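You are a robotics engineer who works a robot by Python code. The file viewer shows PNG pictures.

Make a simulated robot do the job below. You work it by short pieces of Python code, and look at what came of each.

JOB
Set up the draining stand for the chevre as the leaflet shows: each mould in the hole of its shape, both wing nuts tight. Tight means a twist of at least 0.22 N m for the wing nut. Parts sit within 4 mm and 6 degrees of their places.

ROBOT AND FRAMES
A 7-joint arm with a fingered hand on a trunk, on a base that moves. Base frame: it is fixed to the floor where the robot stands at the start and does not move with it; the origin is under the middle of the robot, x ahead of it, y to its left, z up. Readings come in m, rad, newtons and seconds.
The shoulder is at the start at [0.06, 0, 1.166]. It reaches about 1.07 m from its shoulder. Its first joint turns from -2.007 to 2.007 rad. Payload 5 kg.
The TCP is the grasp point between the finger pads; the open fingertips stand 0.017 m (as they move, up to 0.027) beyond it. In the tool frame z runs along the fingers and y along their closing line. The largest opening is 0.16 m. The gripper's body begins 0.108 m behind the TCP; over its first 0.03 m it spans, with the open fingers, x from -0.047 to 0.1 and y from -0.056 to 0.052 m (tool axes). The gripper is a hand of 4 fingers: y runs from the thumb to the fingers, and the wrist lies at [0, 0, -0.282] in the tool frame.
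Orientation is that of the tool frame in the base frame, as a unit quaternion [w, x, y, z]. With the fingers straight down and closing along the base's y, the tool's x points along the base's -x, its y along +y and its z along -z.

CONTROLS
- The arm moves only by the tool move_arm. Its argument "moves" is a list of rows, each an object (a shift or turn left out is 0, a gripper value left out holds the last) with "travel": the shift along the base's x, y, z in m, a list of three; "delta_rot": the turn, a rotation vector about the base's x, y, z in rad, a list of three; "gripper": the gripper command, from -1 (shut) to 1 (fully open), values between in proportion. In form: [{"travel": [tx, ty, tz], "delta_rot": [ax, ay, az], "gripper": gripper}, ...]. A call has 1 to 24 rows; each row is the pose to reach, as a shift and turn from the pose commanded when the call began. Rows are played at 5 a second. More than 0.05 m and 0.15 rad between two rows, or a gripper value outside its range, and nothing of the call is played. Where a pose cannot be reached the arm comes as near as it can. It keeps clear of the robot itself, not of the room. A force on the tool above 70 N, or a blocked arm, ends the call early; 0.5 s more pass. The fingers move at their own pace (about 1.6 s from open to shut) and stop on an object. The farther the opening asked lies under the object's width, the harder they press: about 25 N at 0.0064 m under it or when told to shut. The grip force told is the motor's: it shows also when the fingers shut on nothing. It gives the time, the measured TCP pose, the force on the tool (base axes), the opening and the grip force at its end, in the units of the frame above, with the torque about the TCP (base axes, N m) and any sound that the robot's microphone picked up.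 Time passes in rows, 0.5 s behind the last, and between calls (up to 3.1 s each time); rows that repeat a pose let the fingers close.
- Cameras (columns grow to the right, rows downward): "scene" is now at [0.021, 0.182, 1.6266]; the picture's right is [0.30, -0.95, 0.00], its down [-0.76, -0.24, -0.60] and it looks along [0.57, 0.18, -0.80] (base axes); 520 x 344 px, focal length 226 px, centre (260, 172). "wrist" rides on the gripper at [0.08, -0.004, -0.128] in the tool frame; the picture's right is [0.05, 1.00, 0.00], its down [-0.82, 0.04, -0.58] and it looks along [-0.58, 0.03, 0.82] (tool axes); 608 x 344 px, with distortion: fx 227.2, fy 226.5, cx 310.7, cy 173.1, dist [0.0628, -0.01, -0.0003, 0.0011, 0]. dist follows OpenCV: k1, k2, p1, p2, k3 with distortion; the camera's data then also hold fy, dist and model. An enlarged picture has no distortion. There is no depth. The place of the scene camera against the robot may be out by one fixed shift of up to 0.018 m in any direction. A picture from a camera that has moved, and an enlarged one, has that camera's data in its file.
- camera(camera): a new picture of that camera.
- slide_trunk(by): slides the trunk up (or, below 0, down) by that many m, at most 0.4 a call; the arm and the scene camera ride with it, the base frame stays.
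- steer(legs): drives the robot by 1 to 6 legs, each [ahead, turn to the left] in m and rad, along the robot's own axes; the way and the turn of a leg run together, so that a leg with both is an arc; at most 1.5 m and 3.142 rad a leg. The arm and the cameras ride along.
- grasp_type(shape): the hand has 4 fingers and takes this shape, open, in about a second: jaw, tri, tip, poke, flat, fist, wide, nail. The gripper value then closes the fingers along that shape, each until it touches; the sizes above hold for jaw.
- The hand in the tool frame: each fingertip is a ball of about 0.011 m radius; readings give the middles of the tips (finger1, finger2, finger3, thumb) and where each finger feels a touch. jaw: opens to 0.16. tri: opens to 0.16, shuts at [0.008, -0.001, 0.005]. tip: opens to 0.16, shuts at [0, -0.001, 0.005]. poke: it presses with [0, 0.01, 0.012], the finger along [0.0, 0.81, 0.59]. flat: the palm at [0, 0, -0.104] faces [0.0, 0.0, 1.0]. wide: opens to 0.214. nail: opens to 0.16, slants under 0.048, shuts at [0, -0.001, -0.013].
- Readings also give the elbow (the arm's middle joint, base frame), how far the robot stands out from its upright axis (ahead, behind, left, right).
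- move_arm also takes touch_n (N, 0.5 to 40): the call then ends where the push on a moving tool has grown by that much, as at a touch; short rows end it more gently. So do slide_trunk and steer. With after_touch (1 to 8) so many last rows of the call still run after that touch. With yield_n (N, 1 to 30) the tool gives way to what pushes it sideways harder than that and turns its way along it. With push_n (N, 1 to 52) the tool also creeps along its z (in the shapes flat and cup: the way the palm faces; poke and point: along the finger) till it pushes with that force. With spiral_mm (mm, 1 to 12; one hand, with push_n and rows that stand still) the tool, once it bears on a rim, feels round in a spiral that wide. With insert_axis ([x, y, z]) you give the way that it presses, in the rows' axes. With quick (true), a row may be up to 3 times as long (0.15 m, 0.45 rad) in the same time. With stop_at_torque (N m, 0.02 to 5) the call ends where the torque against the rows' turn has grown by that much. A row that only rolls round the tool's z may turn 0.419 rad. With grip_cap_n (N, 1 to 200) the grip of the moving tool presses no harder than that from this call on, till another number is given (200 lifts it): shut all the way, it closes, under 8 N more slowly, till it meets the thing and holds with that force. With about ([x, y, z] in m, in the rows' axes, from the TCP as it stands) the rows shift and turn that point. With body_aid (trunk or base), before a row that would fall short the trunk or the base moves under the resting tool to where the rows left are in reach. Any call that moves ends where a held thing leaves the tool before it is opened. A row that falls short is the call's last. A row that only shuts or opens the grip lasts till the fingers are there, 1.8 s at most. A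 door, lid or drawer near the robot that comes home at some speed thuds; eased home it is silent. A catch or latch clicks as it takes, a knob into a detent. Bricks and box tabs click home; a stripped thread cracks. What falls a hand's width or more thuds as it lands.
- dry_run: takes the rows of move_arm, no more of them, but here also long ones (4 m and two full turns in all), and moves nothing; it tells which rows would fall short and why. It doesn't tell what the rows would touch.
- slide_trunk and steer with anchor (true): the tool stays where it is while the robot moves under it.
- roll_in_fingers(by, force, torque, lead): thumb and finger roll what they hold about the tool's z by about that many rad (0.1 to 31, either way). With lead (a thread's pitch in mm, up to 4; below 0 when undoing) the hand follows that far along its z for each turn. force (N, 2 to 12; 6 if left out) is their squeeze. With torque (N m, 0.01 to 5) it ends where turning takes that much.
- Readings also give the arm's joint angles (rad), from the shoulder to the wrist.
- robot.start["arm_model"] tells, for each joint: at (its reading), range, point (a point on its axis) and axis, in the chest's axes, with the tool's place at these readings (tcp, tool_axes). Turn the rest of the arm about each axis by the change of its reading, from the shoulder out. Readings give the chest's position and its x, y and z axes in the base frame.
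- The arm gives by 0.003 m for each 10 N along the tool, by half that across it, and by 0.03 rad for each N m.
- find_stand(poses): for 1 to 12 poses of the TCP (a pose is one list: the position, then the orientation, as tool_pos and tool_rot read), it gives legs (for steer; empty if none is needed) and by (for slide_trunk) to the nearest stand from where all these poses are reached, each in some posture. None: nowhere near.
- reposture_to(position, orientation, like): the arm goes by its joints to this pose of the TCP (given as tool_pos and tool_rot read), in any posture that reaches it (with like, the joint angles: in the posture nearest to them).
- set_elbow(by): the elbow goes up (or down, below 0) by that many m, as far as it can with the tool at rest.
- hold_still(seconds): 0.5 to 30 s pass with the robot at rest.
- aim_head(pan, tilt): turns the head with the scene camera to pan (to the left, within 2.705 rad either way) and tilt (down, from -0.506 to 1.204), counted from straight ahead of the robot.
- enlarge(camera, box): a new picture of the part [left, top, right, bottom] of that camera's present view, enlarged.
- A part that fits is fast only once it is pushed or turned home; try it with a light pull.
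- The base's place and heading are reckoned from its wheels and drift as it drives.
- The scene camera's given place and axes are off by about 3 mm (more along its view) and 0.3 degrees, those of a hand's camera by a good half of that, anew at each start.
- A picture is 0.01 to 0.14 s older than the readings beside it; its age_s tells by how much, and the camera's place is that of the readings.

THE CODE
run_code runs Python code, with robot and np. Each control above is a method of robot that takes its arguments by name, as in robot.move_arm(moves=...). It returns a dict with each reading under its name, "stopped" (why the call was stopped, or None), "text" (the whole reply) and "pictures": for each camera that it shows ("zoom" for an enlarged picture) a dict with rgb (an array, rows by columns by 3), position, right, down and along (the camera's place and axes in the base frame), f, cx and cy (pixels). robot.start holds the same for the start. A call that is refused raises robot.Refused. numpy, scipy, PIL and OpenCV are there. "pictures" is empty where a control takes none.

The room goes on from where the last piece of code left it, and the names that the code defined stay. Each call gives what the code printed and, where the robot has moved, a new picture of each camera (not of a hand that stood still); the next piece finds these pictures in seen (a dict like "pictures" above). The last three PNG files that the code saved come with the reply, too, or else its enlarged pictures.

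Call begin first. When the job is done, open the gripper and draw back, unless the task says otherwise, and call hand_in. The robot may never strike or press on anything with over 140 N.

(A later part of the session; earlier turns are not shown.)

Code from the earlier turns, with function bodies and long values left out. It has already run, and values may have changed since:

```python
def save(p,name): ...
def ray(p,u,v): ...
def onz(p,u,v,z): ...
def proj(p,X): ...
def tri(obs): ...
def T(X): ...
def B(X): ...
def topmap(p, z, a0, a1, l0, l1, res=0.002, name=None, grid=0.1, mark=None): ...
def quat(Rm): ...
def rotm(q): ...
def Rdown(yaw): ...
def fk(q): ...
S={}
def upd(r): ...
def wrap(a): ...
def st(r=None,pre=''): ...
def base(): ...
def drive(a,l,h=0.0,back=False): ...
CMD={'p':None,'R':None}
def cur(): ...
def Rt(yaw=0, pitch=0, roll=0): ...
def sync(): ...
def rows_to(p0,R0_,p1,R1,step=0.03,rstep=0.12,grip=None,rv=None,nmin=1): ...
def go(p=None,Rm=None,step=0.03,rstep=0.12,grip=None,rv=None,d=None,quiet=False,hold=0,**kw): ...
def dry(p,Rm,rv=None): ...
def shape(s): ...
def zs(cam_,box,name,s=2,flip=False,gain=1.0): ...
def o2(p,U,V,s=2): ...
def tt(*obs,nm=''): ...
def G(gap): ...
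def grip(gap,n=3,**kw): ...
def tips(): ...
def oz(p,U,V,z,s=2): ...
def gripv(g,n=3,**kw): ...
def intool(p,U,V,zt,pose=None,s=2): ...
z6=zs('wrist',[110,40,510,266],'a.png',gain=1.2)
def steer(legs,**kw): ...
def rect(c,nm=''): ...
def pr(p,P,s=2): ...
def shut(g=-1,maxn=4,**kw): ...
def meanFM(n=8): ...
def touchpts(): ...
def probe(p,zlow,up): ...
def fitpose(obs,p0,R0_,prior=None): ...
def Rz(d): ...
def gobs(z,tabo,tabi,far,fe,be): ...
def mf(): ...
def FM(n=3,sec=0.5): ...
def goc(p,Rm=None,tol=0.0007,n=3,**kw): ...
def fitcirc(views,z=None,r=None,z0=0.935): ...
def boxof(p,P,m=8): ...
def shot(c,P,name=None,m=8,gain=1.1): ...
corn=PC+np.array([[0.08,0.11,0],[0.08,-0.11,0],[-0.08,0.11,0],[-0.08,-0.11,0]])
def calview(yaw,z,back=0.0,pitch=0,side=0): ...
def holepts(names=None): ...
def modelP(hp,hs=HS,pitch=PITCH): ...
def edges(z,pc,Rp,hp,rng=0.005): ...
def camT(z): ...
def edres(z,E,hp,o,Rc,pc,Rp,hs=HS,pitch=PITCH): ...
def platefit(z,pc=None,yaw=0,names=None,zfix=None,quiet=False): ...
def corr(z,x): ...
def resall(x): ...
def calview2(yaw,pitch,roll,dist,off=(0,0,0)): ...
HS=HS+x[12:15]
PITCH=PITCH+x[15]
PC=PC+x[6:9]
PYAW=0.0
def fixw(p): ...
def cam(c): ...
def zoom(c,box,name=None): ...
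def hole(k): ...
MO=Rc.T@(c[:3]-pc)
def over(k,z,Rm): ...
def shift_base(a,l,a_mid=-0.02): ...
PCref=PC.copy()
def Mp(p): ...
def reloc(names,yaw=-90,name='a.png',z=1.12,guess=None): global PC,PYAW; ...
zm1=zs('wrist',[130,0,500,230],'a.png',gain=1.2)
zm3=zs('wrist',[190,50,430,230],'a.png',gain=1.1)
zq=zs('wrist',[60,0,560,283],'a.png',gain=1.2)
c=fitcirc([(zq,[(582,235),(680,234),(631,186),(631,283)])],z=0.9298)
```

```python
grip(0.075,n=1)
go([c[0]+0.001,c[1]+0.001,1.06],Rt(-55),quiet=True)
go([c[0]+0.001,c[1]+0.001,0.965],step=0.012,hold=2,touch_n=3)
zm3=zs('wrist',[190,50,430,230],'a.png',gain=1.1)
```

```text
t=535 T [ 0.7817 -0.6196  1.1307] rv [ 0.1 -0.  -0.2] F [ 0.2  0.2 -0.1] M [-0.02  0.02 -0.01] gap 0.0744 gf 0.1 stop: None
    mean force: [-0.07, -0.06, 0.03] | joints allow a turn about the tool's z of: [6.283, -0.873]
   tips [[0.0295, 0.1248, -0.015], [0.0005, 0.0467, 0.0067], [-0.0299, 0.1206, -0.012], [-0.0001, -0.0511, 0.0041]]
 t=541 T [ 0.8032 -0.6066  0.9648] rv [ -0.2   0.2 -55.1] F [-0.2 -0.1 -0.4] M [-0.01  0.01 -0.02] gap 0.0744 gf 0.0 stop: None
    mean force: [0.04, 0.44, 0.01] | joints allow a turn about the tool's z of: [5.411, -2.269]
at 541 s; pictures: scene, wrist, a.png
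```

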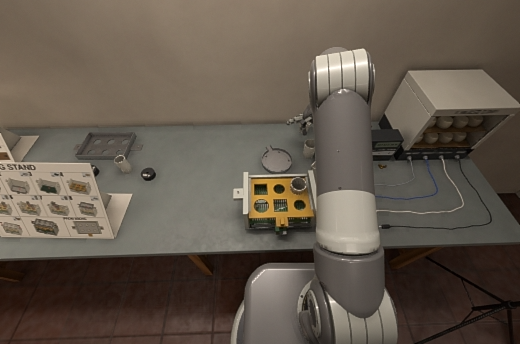

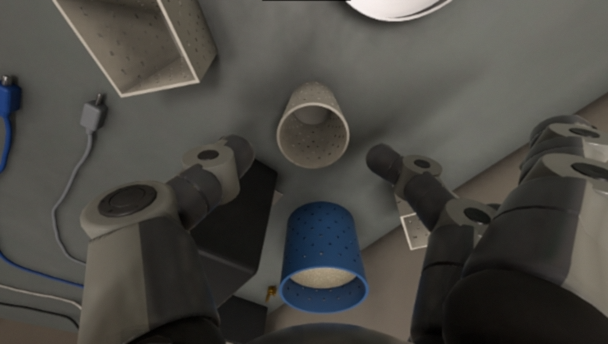

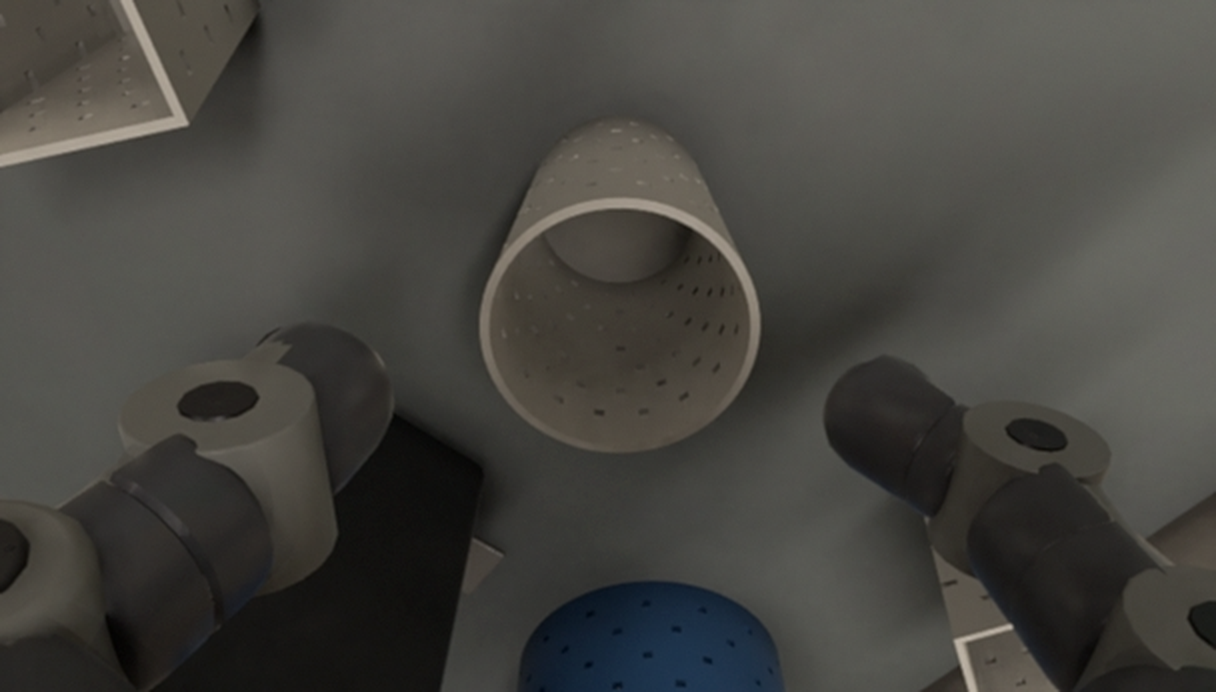

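```python
def pick_round(c,zr,gapto,lift=1.11):
    global MO
    Rm=CMD['R']; p=np.array([c[0],c[1],zr-0.003])+Rm@np.array([0,0.001,0])
    goc(p,step=0.006,touch_n=2)
    if S['stopped']: raise Exception('touched')
    shut(G(gapto),grip_cap_n=8)
    pc,Rc=cur(); ft=np.array(S['fingertips'])
    MO=Rc.T@(np.array([c[0],c[1],zr])-pc); MO[1]=(ft[1,1]+ft[3,1])/2+0.0005; print('MO',MO,touchpts())
    go(d=[0,0,0.03],step=0.008,quiet=True)
    go([CMD['p'][0],CMD['p'][1],lift],step=0.02,hold=1)
c=fitcirc([(zm3,[(479,324),(761,322),(620,199),(618,452)])],z=0.9298)
pick_round(c,0.9298,0.04)
Rm=Rt(-100)
go(over('FL',1.11,Rm),Rm,quiet=True)
goc(over('FL',1.042,Rm),Rm,step=0.01,touch_n=2)
zp=zs('wrist',[170,20,450,210],'a.png',gain=1.2)
```

```text
circle [ 0.8046 -0.6071  0.9298  0.0277] rms 0.19
 t=545 T [ 0.8078 -0.6068  0.9261] rv [ -0.2   0.2 -55.1] F [0.6 0.8 0.2] M [0.04 0.   0.  ] gap 0.0744 gf 0.1 stop: None
    joints allow a turn about the tool's z of: [5.061, -2.269]
 t=547 T [ 0.8075 -0.6069  0.9262] rv [ -0.2   0.1 -55.1] F [ 0.3 -0.5  0.2] M [ 0.   -0.01 -0.04] gap 0.0506 gf 8.2 stop: None
    mean force: [0.03, -0.11, 0.13] | touch: [-, [-0.0011, 0.0268, 0.006], -, [-0.0006, -0.0276, 0.0035]] | joints allow a turn about the tool's z of: [5.061, -2.269]
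   tips [[0.0295, 0.0987, 0.003], [0.0, 0.0355, 0.0063], [-0.0302, 0.0988, 0.0029], [0.0003, -0.0373, 0.004]]
MO [ 0.0015 -0.0004 -0.0036] [None, array([ 0.8301, -0.5925,  0.9201]), None, array([ 0.7852, -0.6232,  0.9228])]
 t=550 T [ 0.8065 -0.6034  1.1097] rv [ -0.2   0.1 -55.1] F [-0.  -0.4  0.4] M [0.01 0.   0.04] gap 0.0504 gf 7.9 stop: None
    touch: [-, [-0.0011, 0.027, 0.0058], -, [-0.0006, -0.0278, 0.0028]] | joints allow a turn about the tool's z of: [5.585, -1.92]
 t=558 T [ 0.4911 -0.3751  1.041 ] rv [ -0.2  -0.2 -99.9] F [-1.1 -0.6  0.3] M [ 0.   -0.01  0.02] gap 0.0504 gf 7.9 stop: None
    touch: [-, [-0.0018, 0.027, 0.0063], -, [-0.0001, -0.0286, 0.0023]] | joints allow a turn about the tool's z of: [4.887, -3.316]
at 558 s; pictures: scene, wrist, a.png
```

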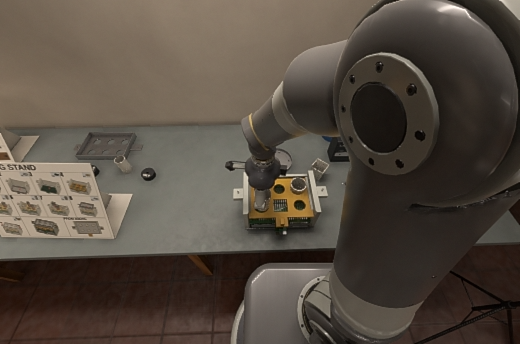

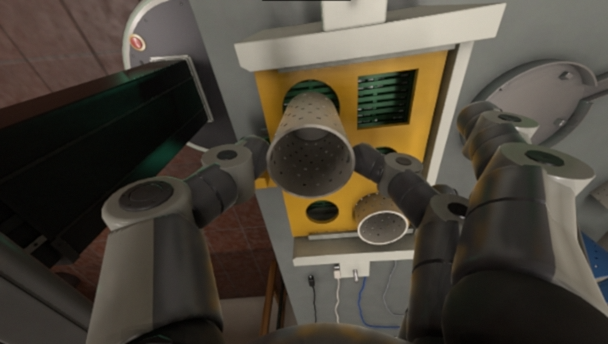

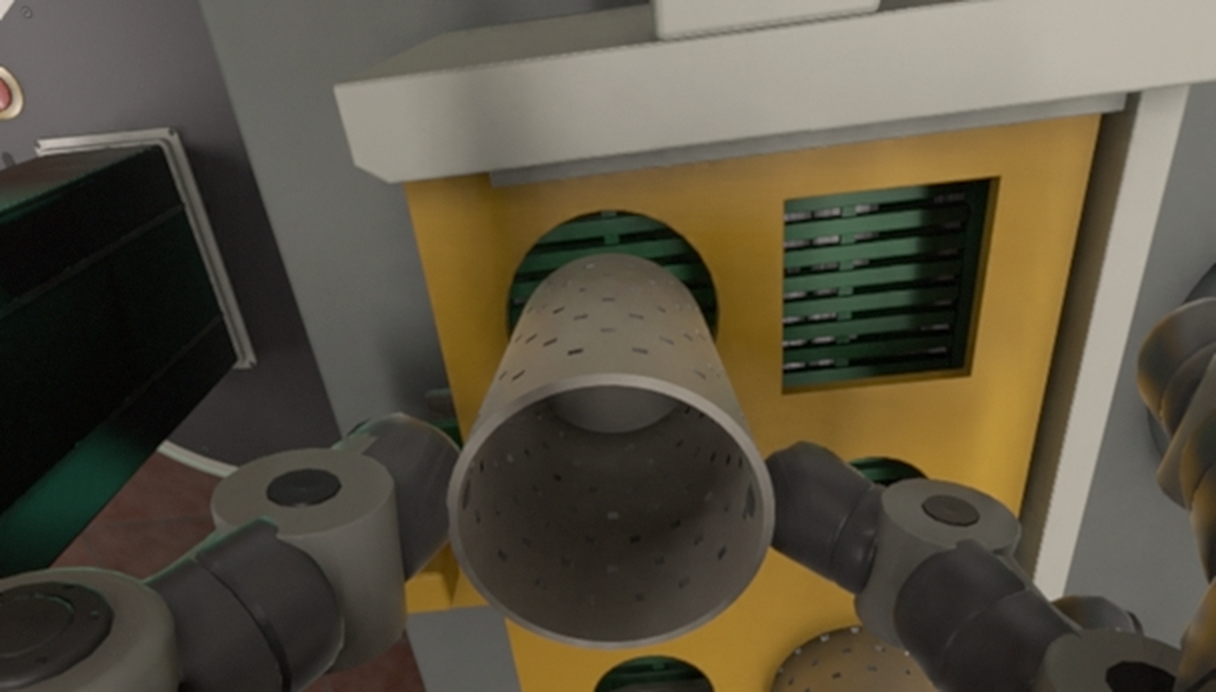

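```python
def seat(zfoot_off,fast=0.045):
    go(d=[0,0,-fast],step=0.003,touch_n=2)
    if not S['stopped']: go(d=[0,0,0.905+zfoot_off-CMD['p'][2]],step=0.001,touch_n=2)
    print('foot z',cur()[0][2]-zfoot_off,touchpts())
pc,Rc=cur(); off=0.079+MO[2]
cf=fitcirc([(zp,[(612,254),(562,269),(662,269),(537,295),(692,300)])],z=pc[2]-off,r=0.0225)
ch=fitcirc([(zp,[(612,211),(506,305),(719,305),(545,235),(680,235)])],z=PC[2],r=HS[2])
cr=fitcirc([(zp,[(449,515),(776,512),(612,374),(612,647)])],z=pc[2]-MO[2])
print(cf[:2]-ch[:2],cr[:2]-ch[:2],hole('FL'))
```

```text
circle [ 0.4906 -0.3764  0.9656  0.0225] rms 0.11
circle [ 0.491  -0.3728  0.957   0.0266] rms 0.31
circle [ 0.4903 -0.3775  1.0446  0.028 ] rms 0.11
[-0.0004 -0.0036] [-0.0007 -0.0047] [ 0.4911 -0.3738  0.957 ]
at 558 s; pictures: none, as the robot has not moved
```

```python
p=cur()[0]+[0.0004,0.0035,0]
go(p,quiet=True,hold=1); print(cur()[0]-p)
seat(off)
zp=zs('wrist',[170,20,450,210],'a.png',gain=1.2)
```

```text
[-0.0001  0.0005 -0.0008]
 t=562 T [ 0.4913 -0.3712  0.9955] rv [ -0.3  -0.2 -99.9] F [ 0.2 -0.1 -1. ] M [ 0.02 -0.01  0.  ] gap 0.0504 gf 8.2 stop: None
    touch: [-, [-0.0008, 0.0266, 0.0061], -, [-0.0008, -0.0272, 0.0027]] | joints allow a turn about the tool's z of: [4.538, -4.189]
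 t=566 T [ 0.4911 -0.3713  0.9852] rv [ -0.3  -0.  -99.9] F [ 0.5  0.4 -0.1] M [ 0.    0.   -0.03] gap 0.0504 gf 7.7 stop: stopped in row 13: the force on the tool changed by as much as was asked; the commanded pose now lies on the row's line, as far along as the tool got
    touch: [-, [-0.0014, 0.0271, 0.0057], -, [0.0002, -0.029, 0.0037]] | joints allow a turn about the tool's z of: [4.538, -4.189] | stopped in row 13: the force on the tool changed by as much as was asked; the commanded pose now lies on the row's line, as far along as the tool got
foot z 0.9097911357139026 [None, array([ 0.5175, -0.3773,  0.9794]), None, array([ 0.4625, -0.3661,  0.9816])]
at 565 s; pictures: scene, wrist, a.png
```

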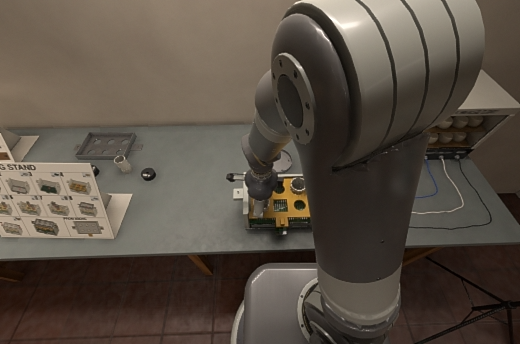

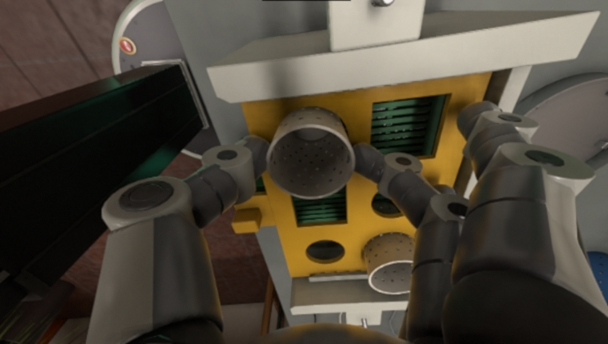

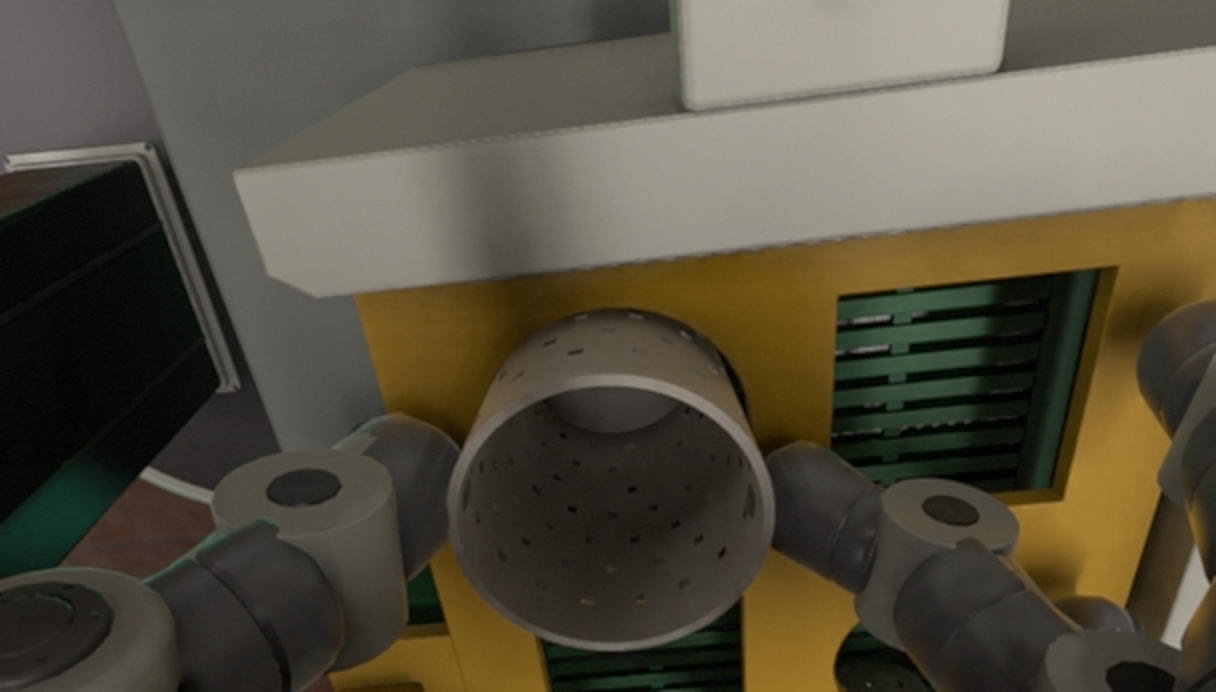

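```python
grip(0.062,n=2)
go(d=[0,0,0.04],step=0.008,touch_n=2)
go([0.47,-0.50,1.17],Rt(-90),quiet=True)
r=upd(robot.slide_trunk(by=0.06)); sync()
shift_base(0.08,0.06)
grip(0.16,n=1)
zp=reloc(['BL','BM','FM','FR'],name='a.png')
```

```text
t=567 T [ 0.491  -0.3712  0.985 ] rv [ -0.2  -0.2 -99.9] F [0.3 0.8 0.4] M [ 0.   -0.03 -0.01] gap 0.0619 gf 0.1 stop: None
    mean force: [-0.02, -0.06, 0.23] | joints allow a turn about the tool's z of: [4.538, -4.189]
   tips [[0.0302, 0.12, -0.0105], [-0.0001, 0.041, 0.006], [-0.03, 0.1199, -0.0113], [-0.0003, -0.0437, 0.0037]]
 t=569 T [ 0.4915 -0.3724  1.0252] rv [ -0.2  -0.2 -99.9] F [-0.4  0.2 -0.6] M [-0.01 -0.02  0.  ] gap 0.0619 gf 0.0 stop: None
    joints allow a turn about the tool's z of: [4.712, -3.316]
[[-0.10968151153602743, 0.0], [0.0, 1.6127963267948964], [0.5680493346995086, 0.0], [0.0, -1.5707963267948966], [0.1, 0.0]]
 t=585 T [0.4441 0.0863 1.2308] rv [  0.2   0.1 -87.7] F [ 0.1 -0.7  0.2] M [-0.    0.04  0.  ] gap 0.0619 gf 0.2 stop: None
base (array([0.0693, 0.0652]), 0.0030000000000001137)
 t=586 T [0.4439 0.0865 1.2308] rv [  0.2   0.1 -87.7] F [-0.1  0.2 -0.2] M [ 0.02 -0.02 -0.01] gap 0.1597 gf 0.0 stop: None
    mean force: [-0.05, -0.01, 0.09] | joints allow a turn about the tool's z of: [3.316, -2.793]
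   tips [[0.0298, 0.1249, -0.0147], [0.0002, 0.0916, 0.0054], [-0.0304, 0.1216, -0.0127], [0.0, -0.0915, 0.0049]]
coarse (np.float64(0.9587316757909682), array([ 0.506 , -0.4399,  0.957 ]), np.float64(-0.7591418550292551))
plate [ 0.5065 -0.4398  0.957 ] yaw -0.58 n 112 med 0.11 mm
at 591 s; pictures: scene, wrist, a.png
```

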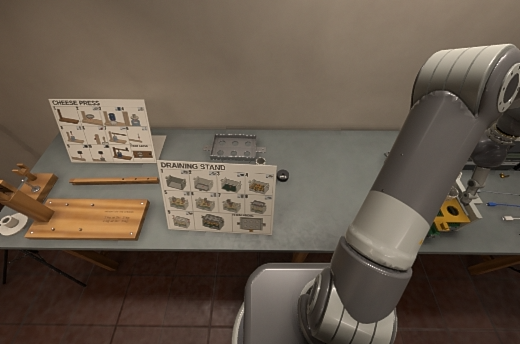

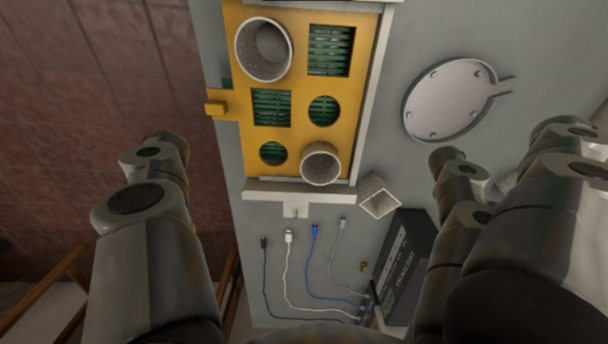

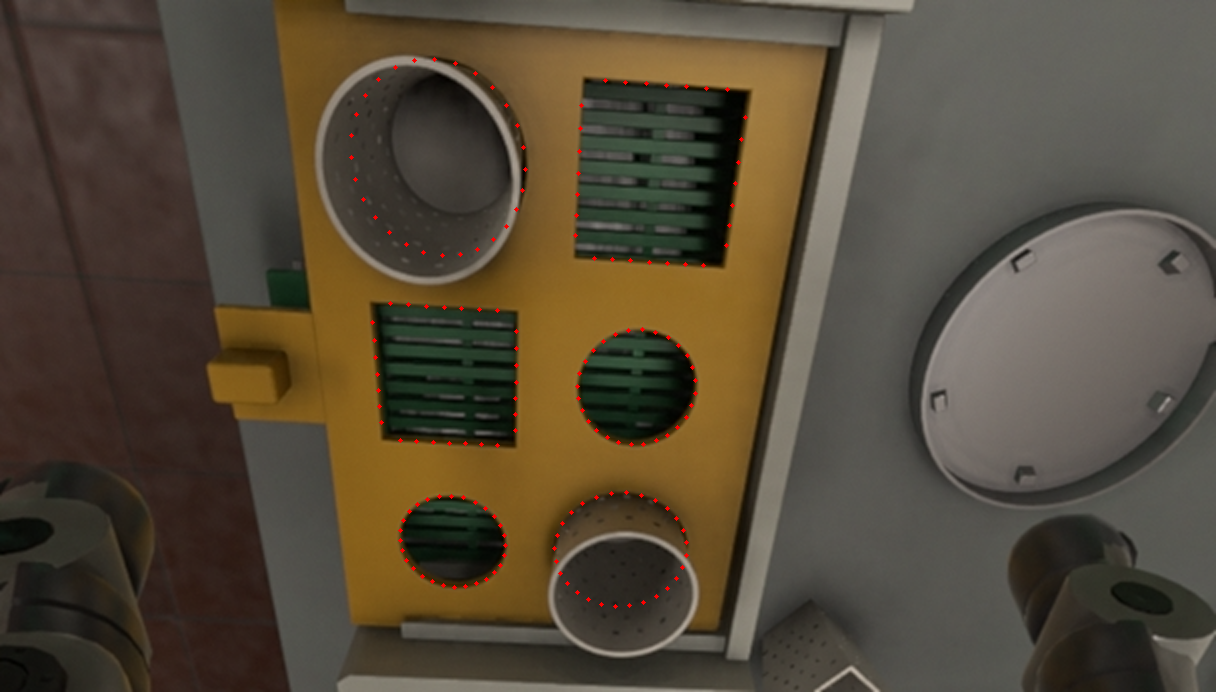

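```python
grip(0.062,n=1)
go([0.62,-0.05,1.19],Rt(-90),quiet=True)
go([0.71,0.2,1.19],Rt(-90),quiet=True)
go([0.70,0.47,1.17],Rt(-90),quiet=True)
go([0.694,0.470,1.05],step=0.02,quiet=True,touch_n=4)
go([0.6925,0.470,0.965],step=0.015,hold=2,touch_n=4)
zm3=zs('wrist',[190,50,430,230],'a.png',gain=1.1)
```

```text
t=593 T [ 0.5228 -0.4143  1.1198] rv [  0.2  -0.2 -89.9] F [-0.5  1.   0.7] M [-0.02  0.04 -0.01] gap 0.0618 gf 0.1 stop: None
    mean force: [0.09, -0.08, -0.16] | joints allow a turn about the tool's z of: [5.76, -1.92]
   tips [[0.0298, 0.1197, -0.0116], [0.0001, 0.0414, 0.0059], [-0.0297, 0.1178, -0.0092], [0.0001, -0.0443, 0.0036]]
 t=610 T [0.6912 0.4697 0.966 ] rv [  0.2  -0.2 -90. ] F [0.2 0.5 0.2] M [-0.02 -0.01 -0.04] gap 0.0619 gf 0.1 stop: None
    mean force: [-0.33, -0.18, 0.18] | joints allow a turn about the tool's z of: [3.491, -3.491]
at 610 s; pictures: scene, wrist, a.png
```

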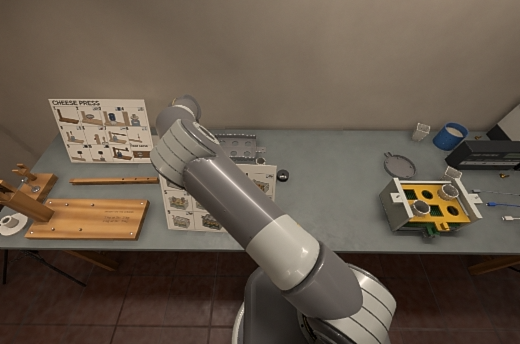

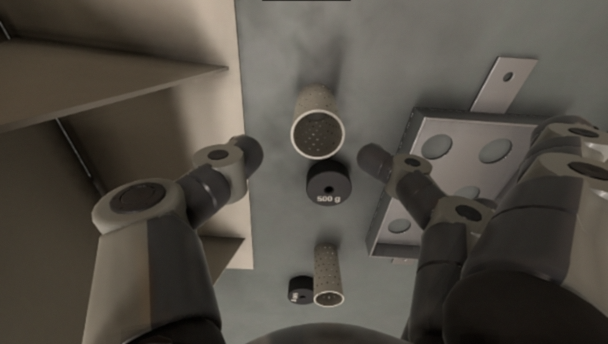

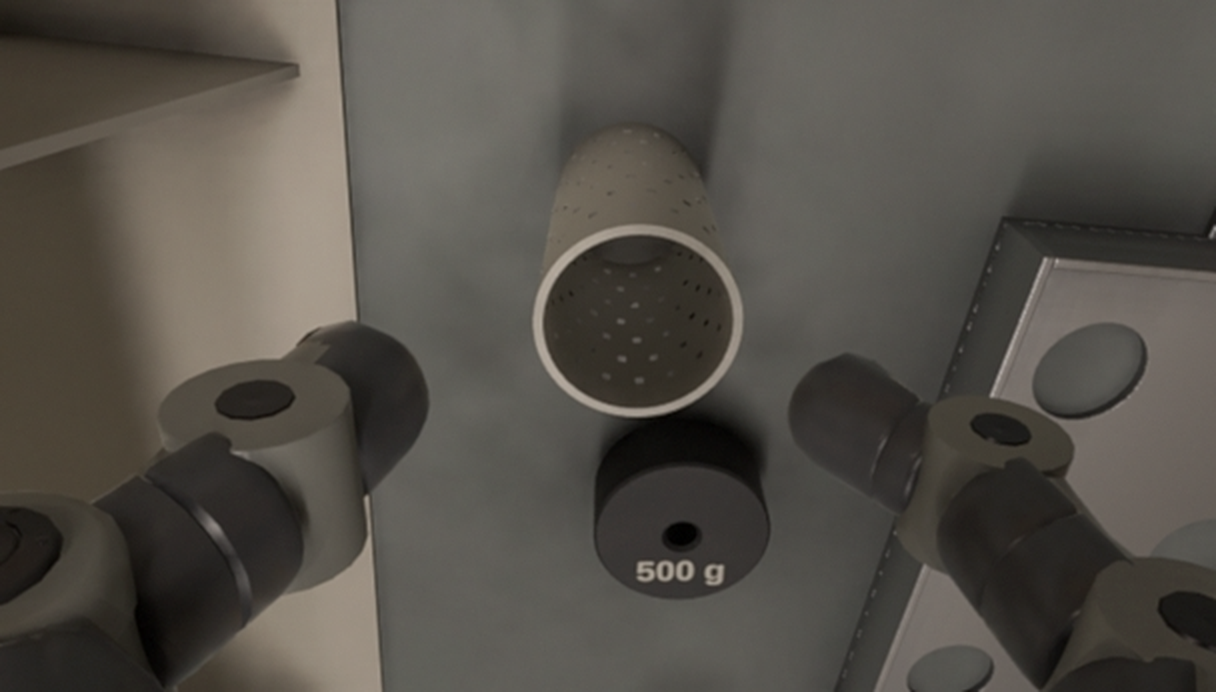

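```python
c=fitcirc([(zm3,[(532,321),(744,319),(637,224),(638,417)])],z=0.9298)
pick_round(c,0.9308,0.028,lift=1.03)
zm6=zs('wrist',[190,70,430,250],'b.png',gain=1.1)
go([0.715,0.47,1.10],step=0.02,quiet=True)
go([0.715,0.46,1.19],step=0.02,quiet=True)
go([0.72,0.15,1.19],quiet=True)
go([0.68,-0.02,1.19],quiet=True)
Rm=Rt(-50)
go(over('FR',1.13,Rm),Rm,quiet=True)
go(over('FR',1.042,Rm),Rm,step=0.01,touch_n=2,hold=2); print(S['joint angles'])
zp=zs('wrist',[170,20,450,210],'a.png',gain=1.2)
```

```text
circle [0.6964 0.4688 0.9286 0.021 ] rms 0.03
 t=614 T [0.6981 0.4689 0.9273] rv [  0.2  -0.3 -89.9] F [ 0.5  0.1 -0.2] M [ 0.02 -0.02 -0.01] gap 0.0619 gf 0.0 stop: None
    joints allow a turn about the tool's z of: [3.491, -3.491]
 t=616 T [0.698  0.4688 0.9273] rv [  0.2  -0.3 -89.9] F [-0.1  0.1  0.1] M [-0.04  0.01  0.03] gap 0.0377 gf 8.3 stop: None
    mean force: [-0.09, -0.1, -0.01] | touch: [-, [0.0, 0.0205, 0.0057], -, [0.0001, -0.0205, 0.0039]] | joints allow a turn about the tool's z of: [3.491, -3.491]
   tips [[0.0298, 0.0962, 0.004], [0.0003, 0.0285, 0.0064], [-0.03, 0.1006, 0.0016], [-0.0008, -0.0312, 0.0041]]
MO [ 0.     -0.0008 -0.0035] [None, array([0.7185, 0.4688, 0.9217]), None, array([0.6775, 0.4688, 0.9233])]
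 t=619 T [0.6967 0.4664 1.0303] rv [  0.3  -0.4 -89.9] F [-0.1 -0.  -0.3] M [-0.01  0.03  0.01] gap 0.0377 gf 7.8 stop: None
    touch: [-, [0.0013, 0.0198, 0.0061], -, [0.0009, -0.0215, 0.0042]] | joints allow a turn about the tool's z of: [3.84, -3.491]
 t=634 T [ 0.4711 -0.5074  1.0426] rv [  0.1  -0.2 -50.2] F [-0.   0.6  0. ] M [-0.    0.01  0.01] gap 0.0377 gf 8.2 stop: None
    mean force: [0.0, -0.24, -0.07] | touch: [-, [0.0013, 0.0201, 0.0048], -, [0.0006, -0.0221, 0.0044]] | joints allow a turn about the tool's z of: [6.283, -1.222]
[0.723, 0.932, -0.541, 1.286, 0.154, 1.241, -2.36]
at 634 s; pictures: scene, wrist, b.png, a.png
```

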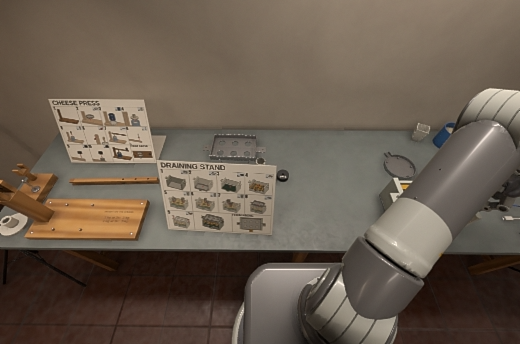

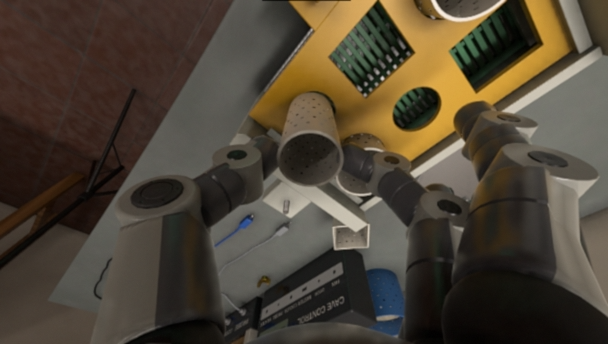

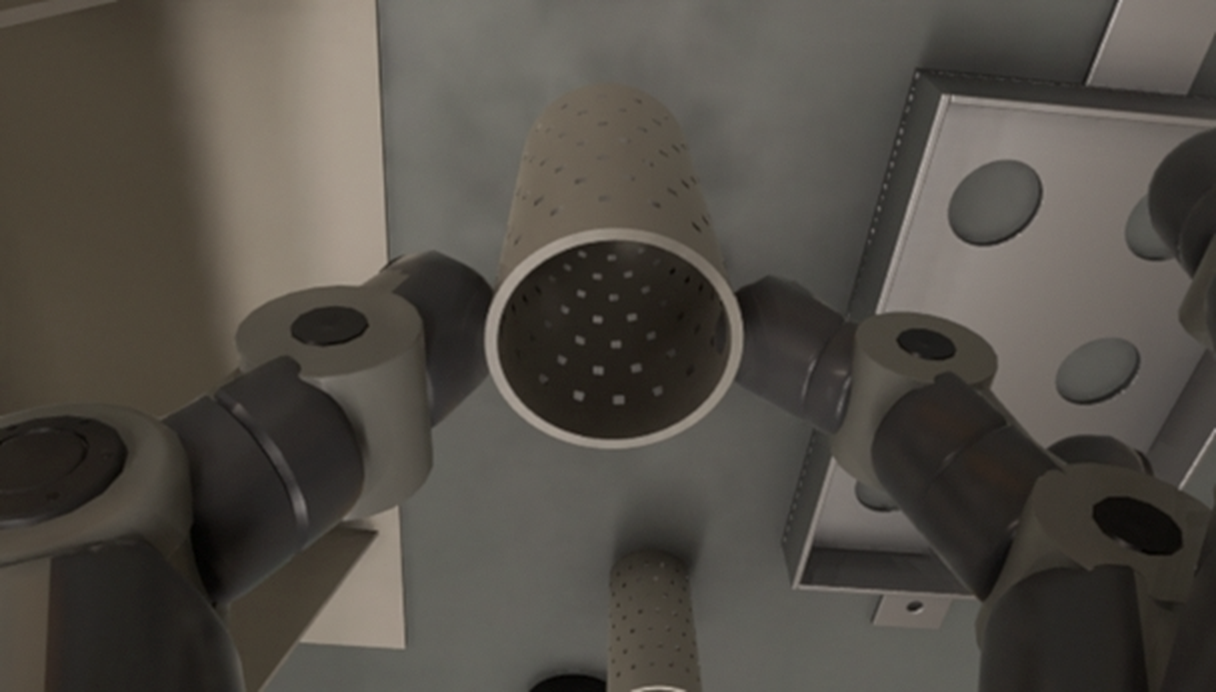

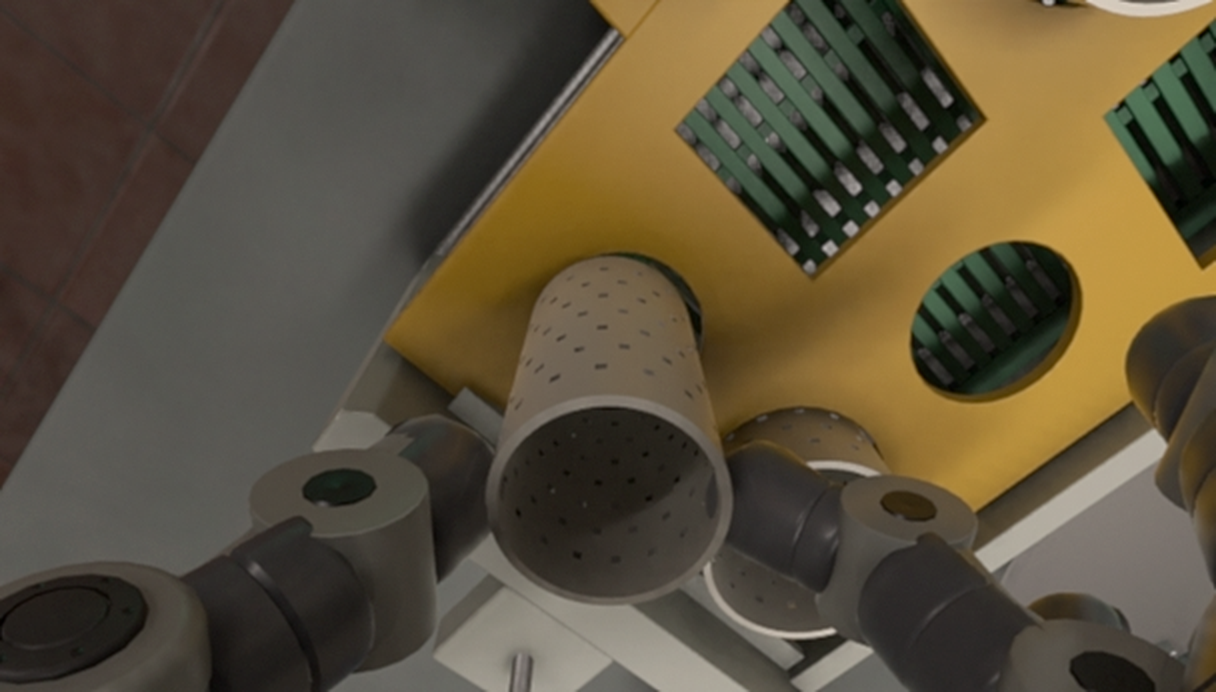

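```python
pc,Rc=cur(); off=0.079+MO[2]
print('foot radius on bench',fitcirc([(zm3,[(634,124),(590,138),(678,139),(568,163),(697,165)])],z=0.851), c)
pcn,yw,E=platefit(zp,PC,PYAW,names=['BM','FM','BL'],zfix=PC[2])
h=pcn+Rz(yw)@np.array([-PITCH/2,-PITCH,0])
for r_ in (0.018,0.019,0.020):
    cf=fitcirc([(zp,[(612,255),(565,269),(660,272),(540,297),(686,305)])],z=pc[2]-off,r=r_); print(r_,cf[:2]-h[:2])
cr=fitcirc([(zp,[(486,503),(733,503),(610,396),(610,605)])],z=pc[2]-MO[2]); print(cr[:2]-h[:2])
ch=fitcirc([(zp,[(620,252),(660,261),(690,287),(702,325)])],z=PC[2],r=HS[1]); print(h,ch[:2])
```

```text
circle [0.6972 0.4688 0.851  0.0195] rms 0.09
foot radius on bench [0.6972 0.4688 0.851  0.0195] [0.6964 0.4688 0.9286 0.021 ]
plate [ 0.5087 -0.4397  0.957 ] yaw -0.53 n 60 med 0.14 mm
circle [ 0.4683 -0.5045  0.9671  0.018 ] rms 0.55
0.018 [-0.0059  0.0025]
circle [ 0.4691 -0.5055  0.9671  0.019 ] rms 0.22
0.019 [-0.0051  0.0015]
circle [ 0.47   -0.5065  0.9671  0.02  ] rms 0.11
0.02 [-0.0043  0.0005]
circle [ 0.4697 -0.5066  1.0461  0.0208] rms 0.07
[-0.0045  0.0003]
circle [ 0.4739 -0.5069  0.957   0.0211] rms 0.11
[ 0.4742 -0.507   0.957 ] [ 0.4739 -0.5069]
at 634 s; pictures: none, as the robot has not moved
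```

```python
go(d=[0.0045,-0.0005,-0.006],step=0.003,hold=2,touch_n=2)
zp=zs('wrist',[230,40,410,160],'a.png',gain=1.2)
```

```text
t=635 T [ 0.4762 -0.5081  1.036 ] rv [  0.1  -0.2 -50.2] F [ 0.5 -0.3 -0.7] M [-0.01 -0.01  0.  ] gap 0.0377 gf 7.1 stop: None
    mean force: [0.34, 0.0, -0.44] | touch: [-, [0.0006, 0.0207, 0.0051], -, [-0.0004, -0.0221, 0.0037]] | joints allow a turn about the tool's z of: [6.283, -1.222]
at 635 s; pictures: scene, wrist, a.png
```

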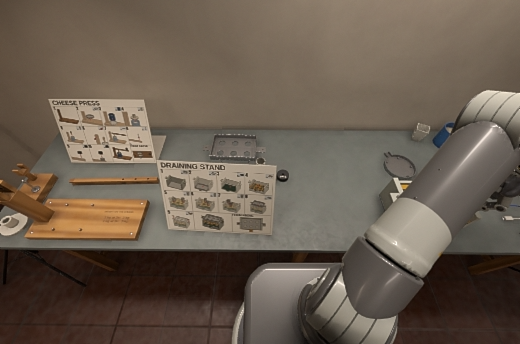

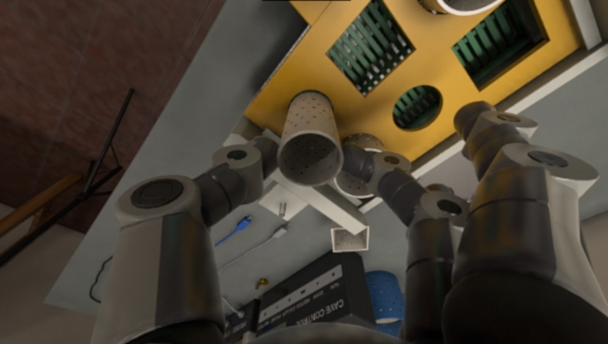

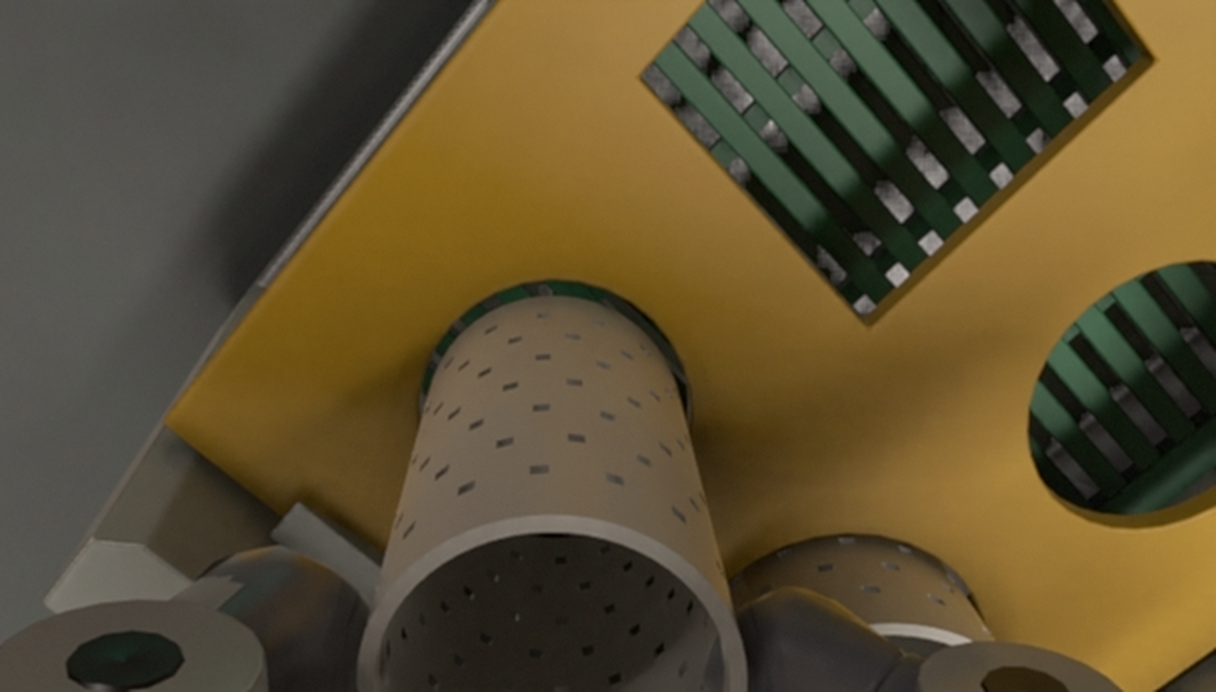

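```python
go(d=[0,0,-0.012],step=0.0012,touch_n=2)
if not S['stopped']: seat(off,fast=0.028)
zp=zs('wrist',[170,40,450,230],'a.png',gain=1.2); print(tips())
```

```text
t=638 T [ 0.4767 -0.509   1.0239] rv [  0.1  -0.  -50.2] F [ 1.3 -0.4 -0.5] M [-0.02  0.    0.02] gap 0.0377 gf 7.7 stop: None
    touch: [-, [0.0003, 0.0203, 0.0052], -, [-0.0002, -0.0223, 0.0044]] | joints allow a turn about the tool's z of: [6.283, -1.222]
 t=640 T [ 0.4755 -0.5075  0.9958] rv [  0.1  -0.  -50.2] F [ 0.2  0.4 -0.4] M [-0.02  0.01  0.02] gap 0.0377 gf 7.5 stop: None
    touch: [-, [0.0011, 0.0204, 0.0053], -, [0.0, -0.0216, 0.0044]] | joints allow a turn about the tool's z of: [6.109, -1.222]
 t=643 T [ 0.4767 -0.5077  0.9872] rv [  0.1  -0.2 -50.2] F [ 0.1 -0.2  0.8] M [-0.01  0.03  0.05] gap 0.0364 gf 8.1 stop: stopped in row 13: the force on the tool changed by as much as was asked; the commanded pose now lies on the row's line, as far along as the tool got
    touch: [-, [0.0012, 0.019, 0.0061], -, [-0.0001, -0.0213, 0.0033]] | joints allow a turn about the tool's z of: [6.109, -1.222] | stopped in row 13: the force on the tool changed by as much as was asked; the commanded pose now lies on the row's line, as far along as the tool got
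foot z 0.9117083873902253 [None, array([ 0.4905, -0.4946,  0.9811]), None, array([ 0.4604, -0.5214,  0.9839])]
[[ 0.5307 -0.4246  0.9836]
 [ 0.498  -0.4895  0.982 ]
 [ 0.5695 -0.4699  0.9824]
 [ 0.4528 -0.528   0.9836]]
at 643 s; pictures: scene, wrist, a.png
```

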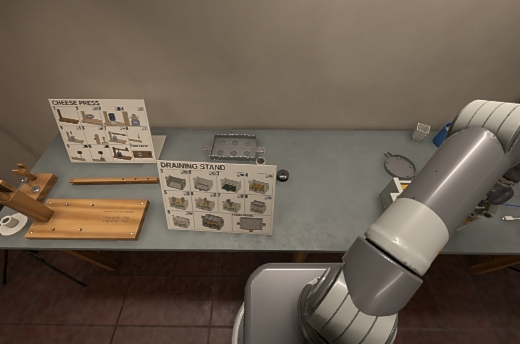

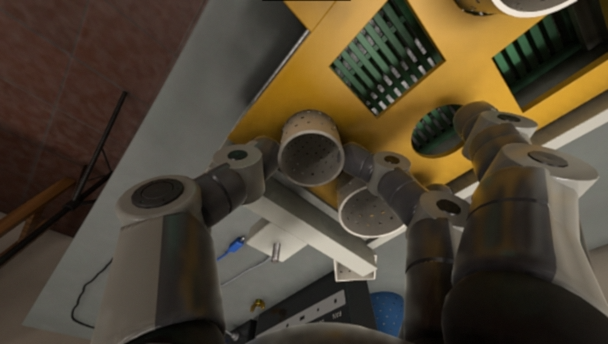

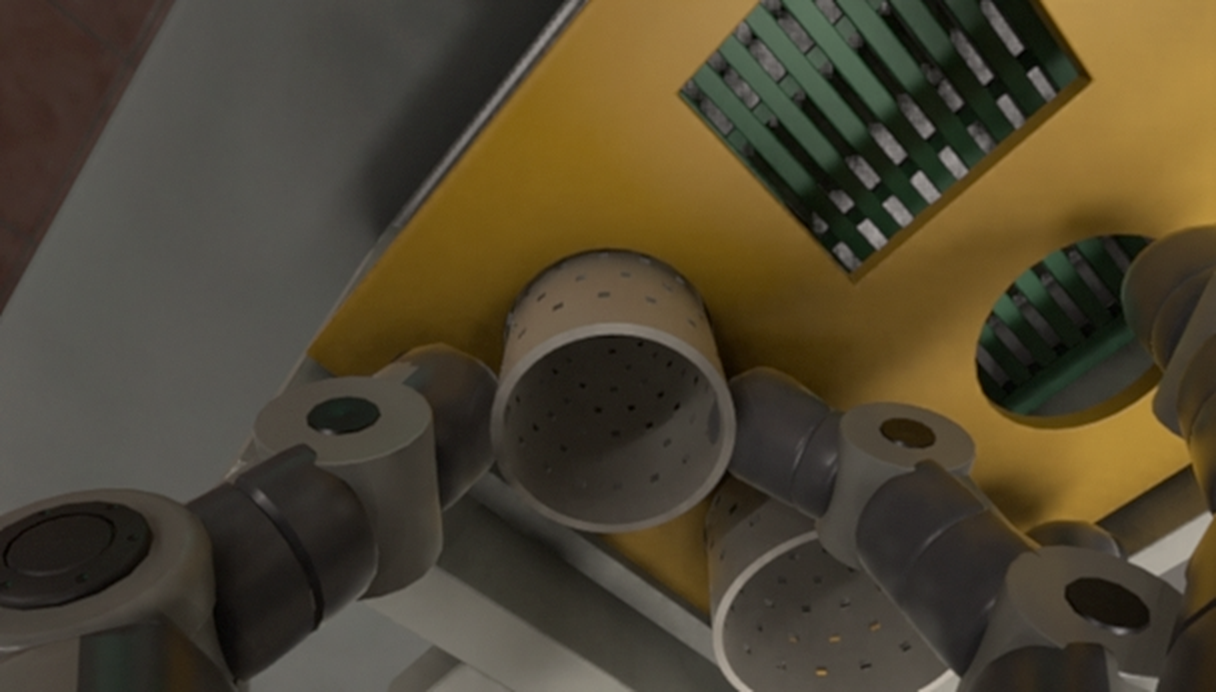

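```python
grip(0.047,n=2); print(touchpts())
go(d=[0,0,0.04],step=0.006,touch_n=2)
go([0.50,-0.45,1.10],Rt(-90),quiet=True); grip(0.062,n=1)
zq=shot('wrist',corn+(PC-PCref),'b.png')
go([0.70,-0.05,1.12],quiet=True)
go([0.735,0.10,1.10],quiet=True)
go([0.733,0.221,1.05],step=0.02,quiet=True,touch_n=4)
go([0.731,0.221,0.965],step=0.015,hold=2,touch_n=4)
zm3=zs('wrist',[190,50,430,230],'a.png',gain=1.1)
```

```text
t=645 T [ 0.4766 -0.5078  0.987 ] rv [  0.1  -0.2 -50.2] F [ 0.7 -0.1 -0.8] M [-0.01 -0.   -0.01] gap 0.0467 gf 0.1 stop: None
    mean force: [0.1, -0.04, 0.27] | joints allow a turn about the tool's z of: [6.109, -1.222]
   tips [[0.0291, 0.123, -0.0126], [0.0, 0.0337, 0.0061], [-0.0297, 0.1241, -0.0141], [-0.0008, -0.0357, 0.0042]]
None
 t=647 T [ 0.4767 -0.5083  1.0266] rv [  0.1  -0.2 -50.1] F [-0.   0.1  0.2] M [ 0.01 -0.01  0.  ] gap 0.0467 gf 0.0 stop: None
    joints allow a turn about the tool's z of: [6.283, -1.222]
 t=649 T [ 0.5001 -0.4506  1.0975] rv [  0.2   0.1 -89.7] F [ 0.4 -0.3  0.2] M [-0.03  0.01  0.01] gap 0.0614 gf 0.1 stop: None
    mean force: [-0.3, -0.21, 0.18] | joints allow a turn about the tool's z of: [5.76, -1.92]
   tips [[0.0291, 0.123, -0.0126], [-0.0001, 0.0405, 0.0061], [-0.0298, 0.1232, -0.0135], [-0.0002, -0.0432, 0.0045]]
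 t=664 T [0.7315 0.2208 0.965 ] rv [  0.2   0.1 -89.6] F [0.  0.4 0.7] M [-0.02 -0.04  0.  ] gap 0.0615 gf 0.0 stop: None
    mean force: [-0.01, -0.46, -0.29] | joints allow a turn about the tool's z of: [4.189, -3.316]
at 664 s; pictures: scene, wrist, b.png, a.png
```

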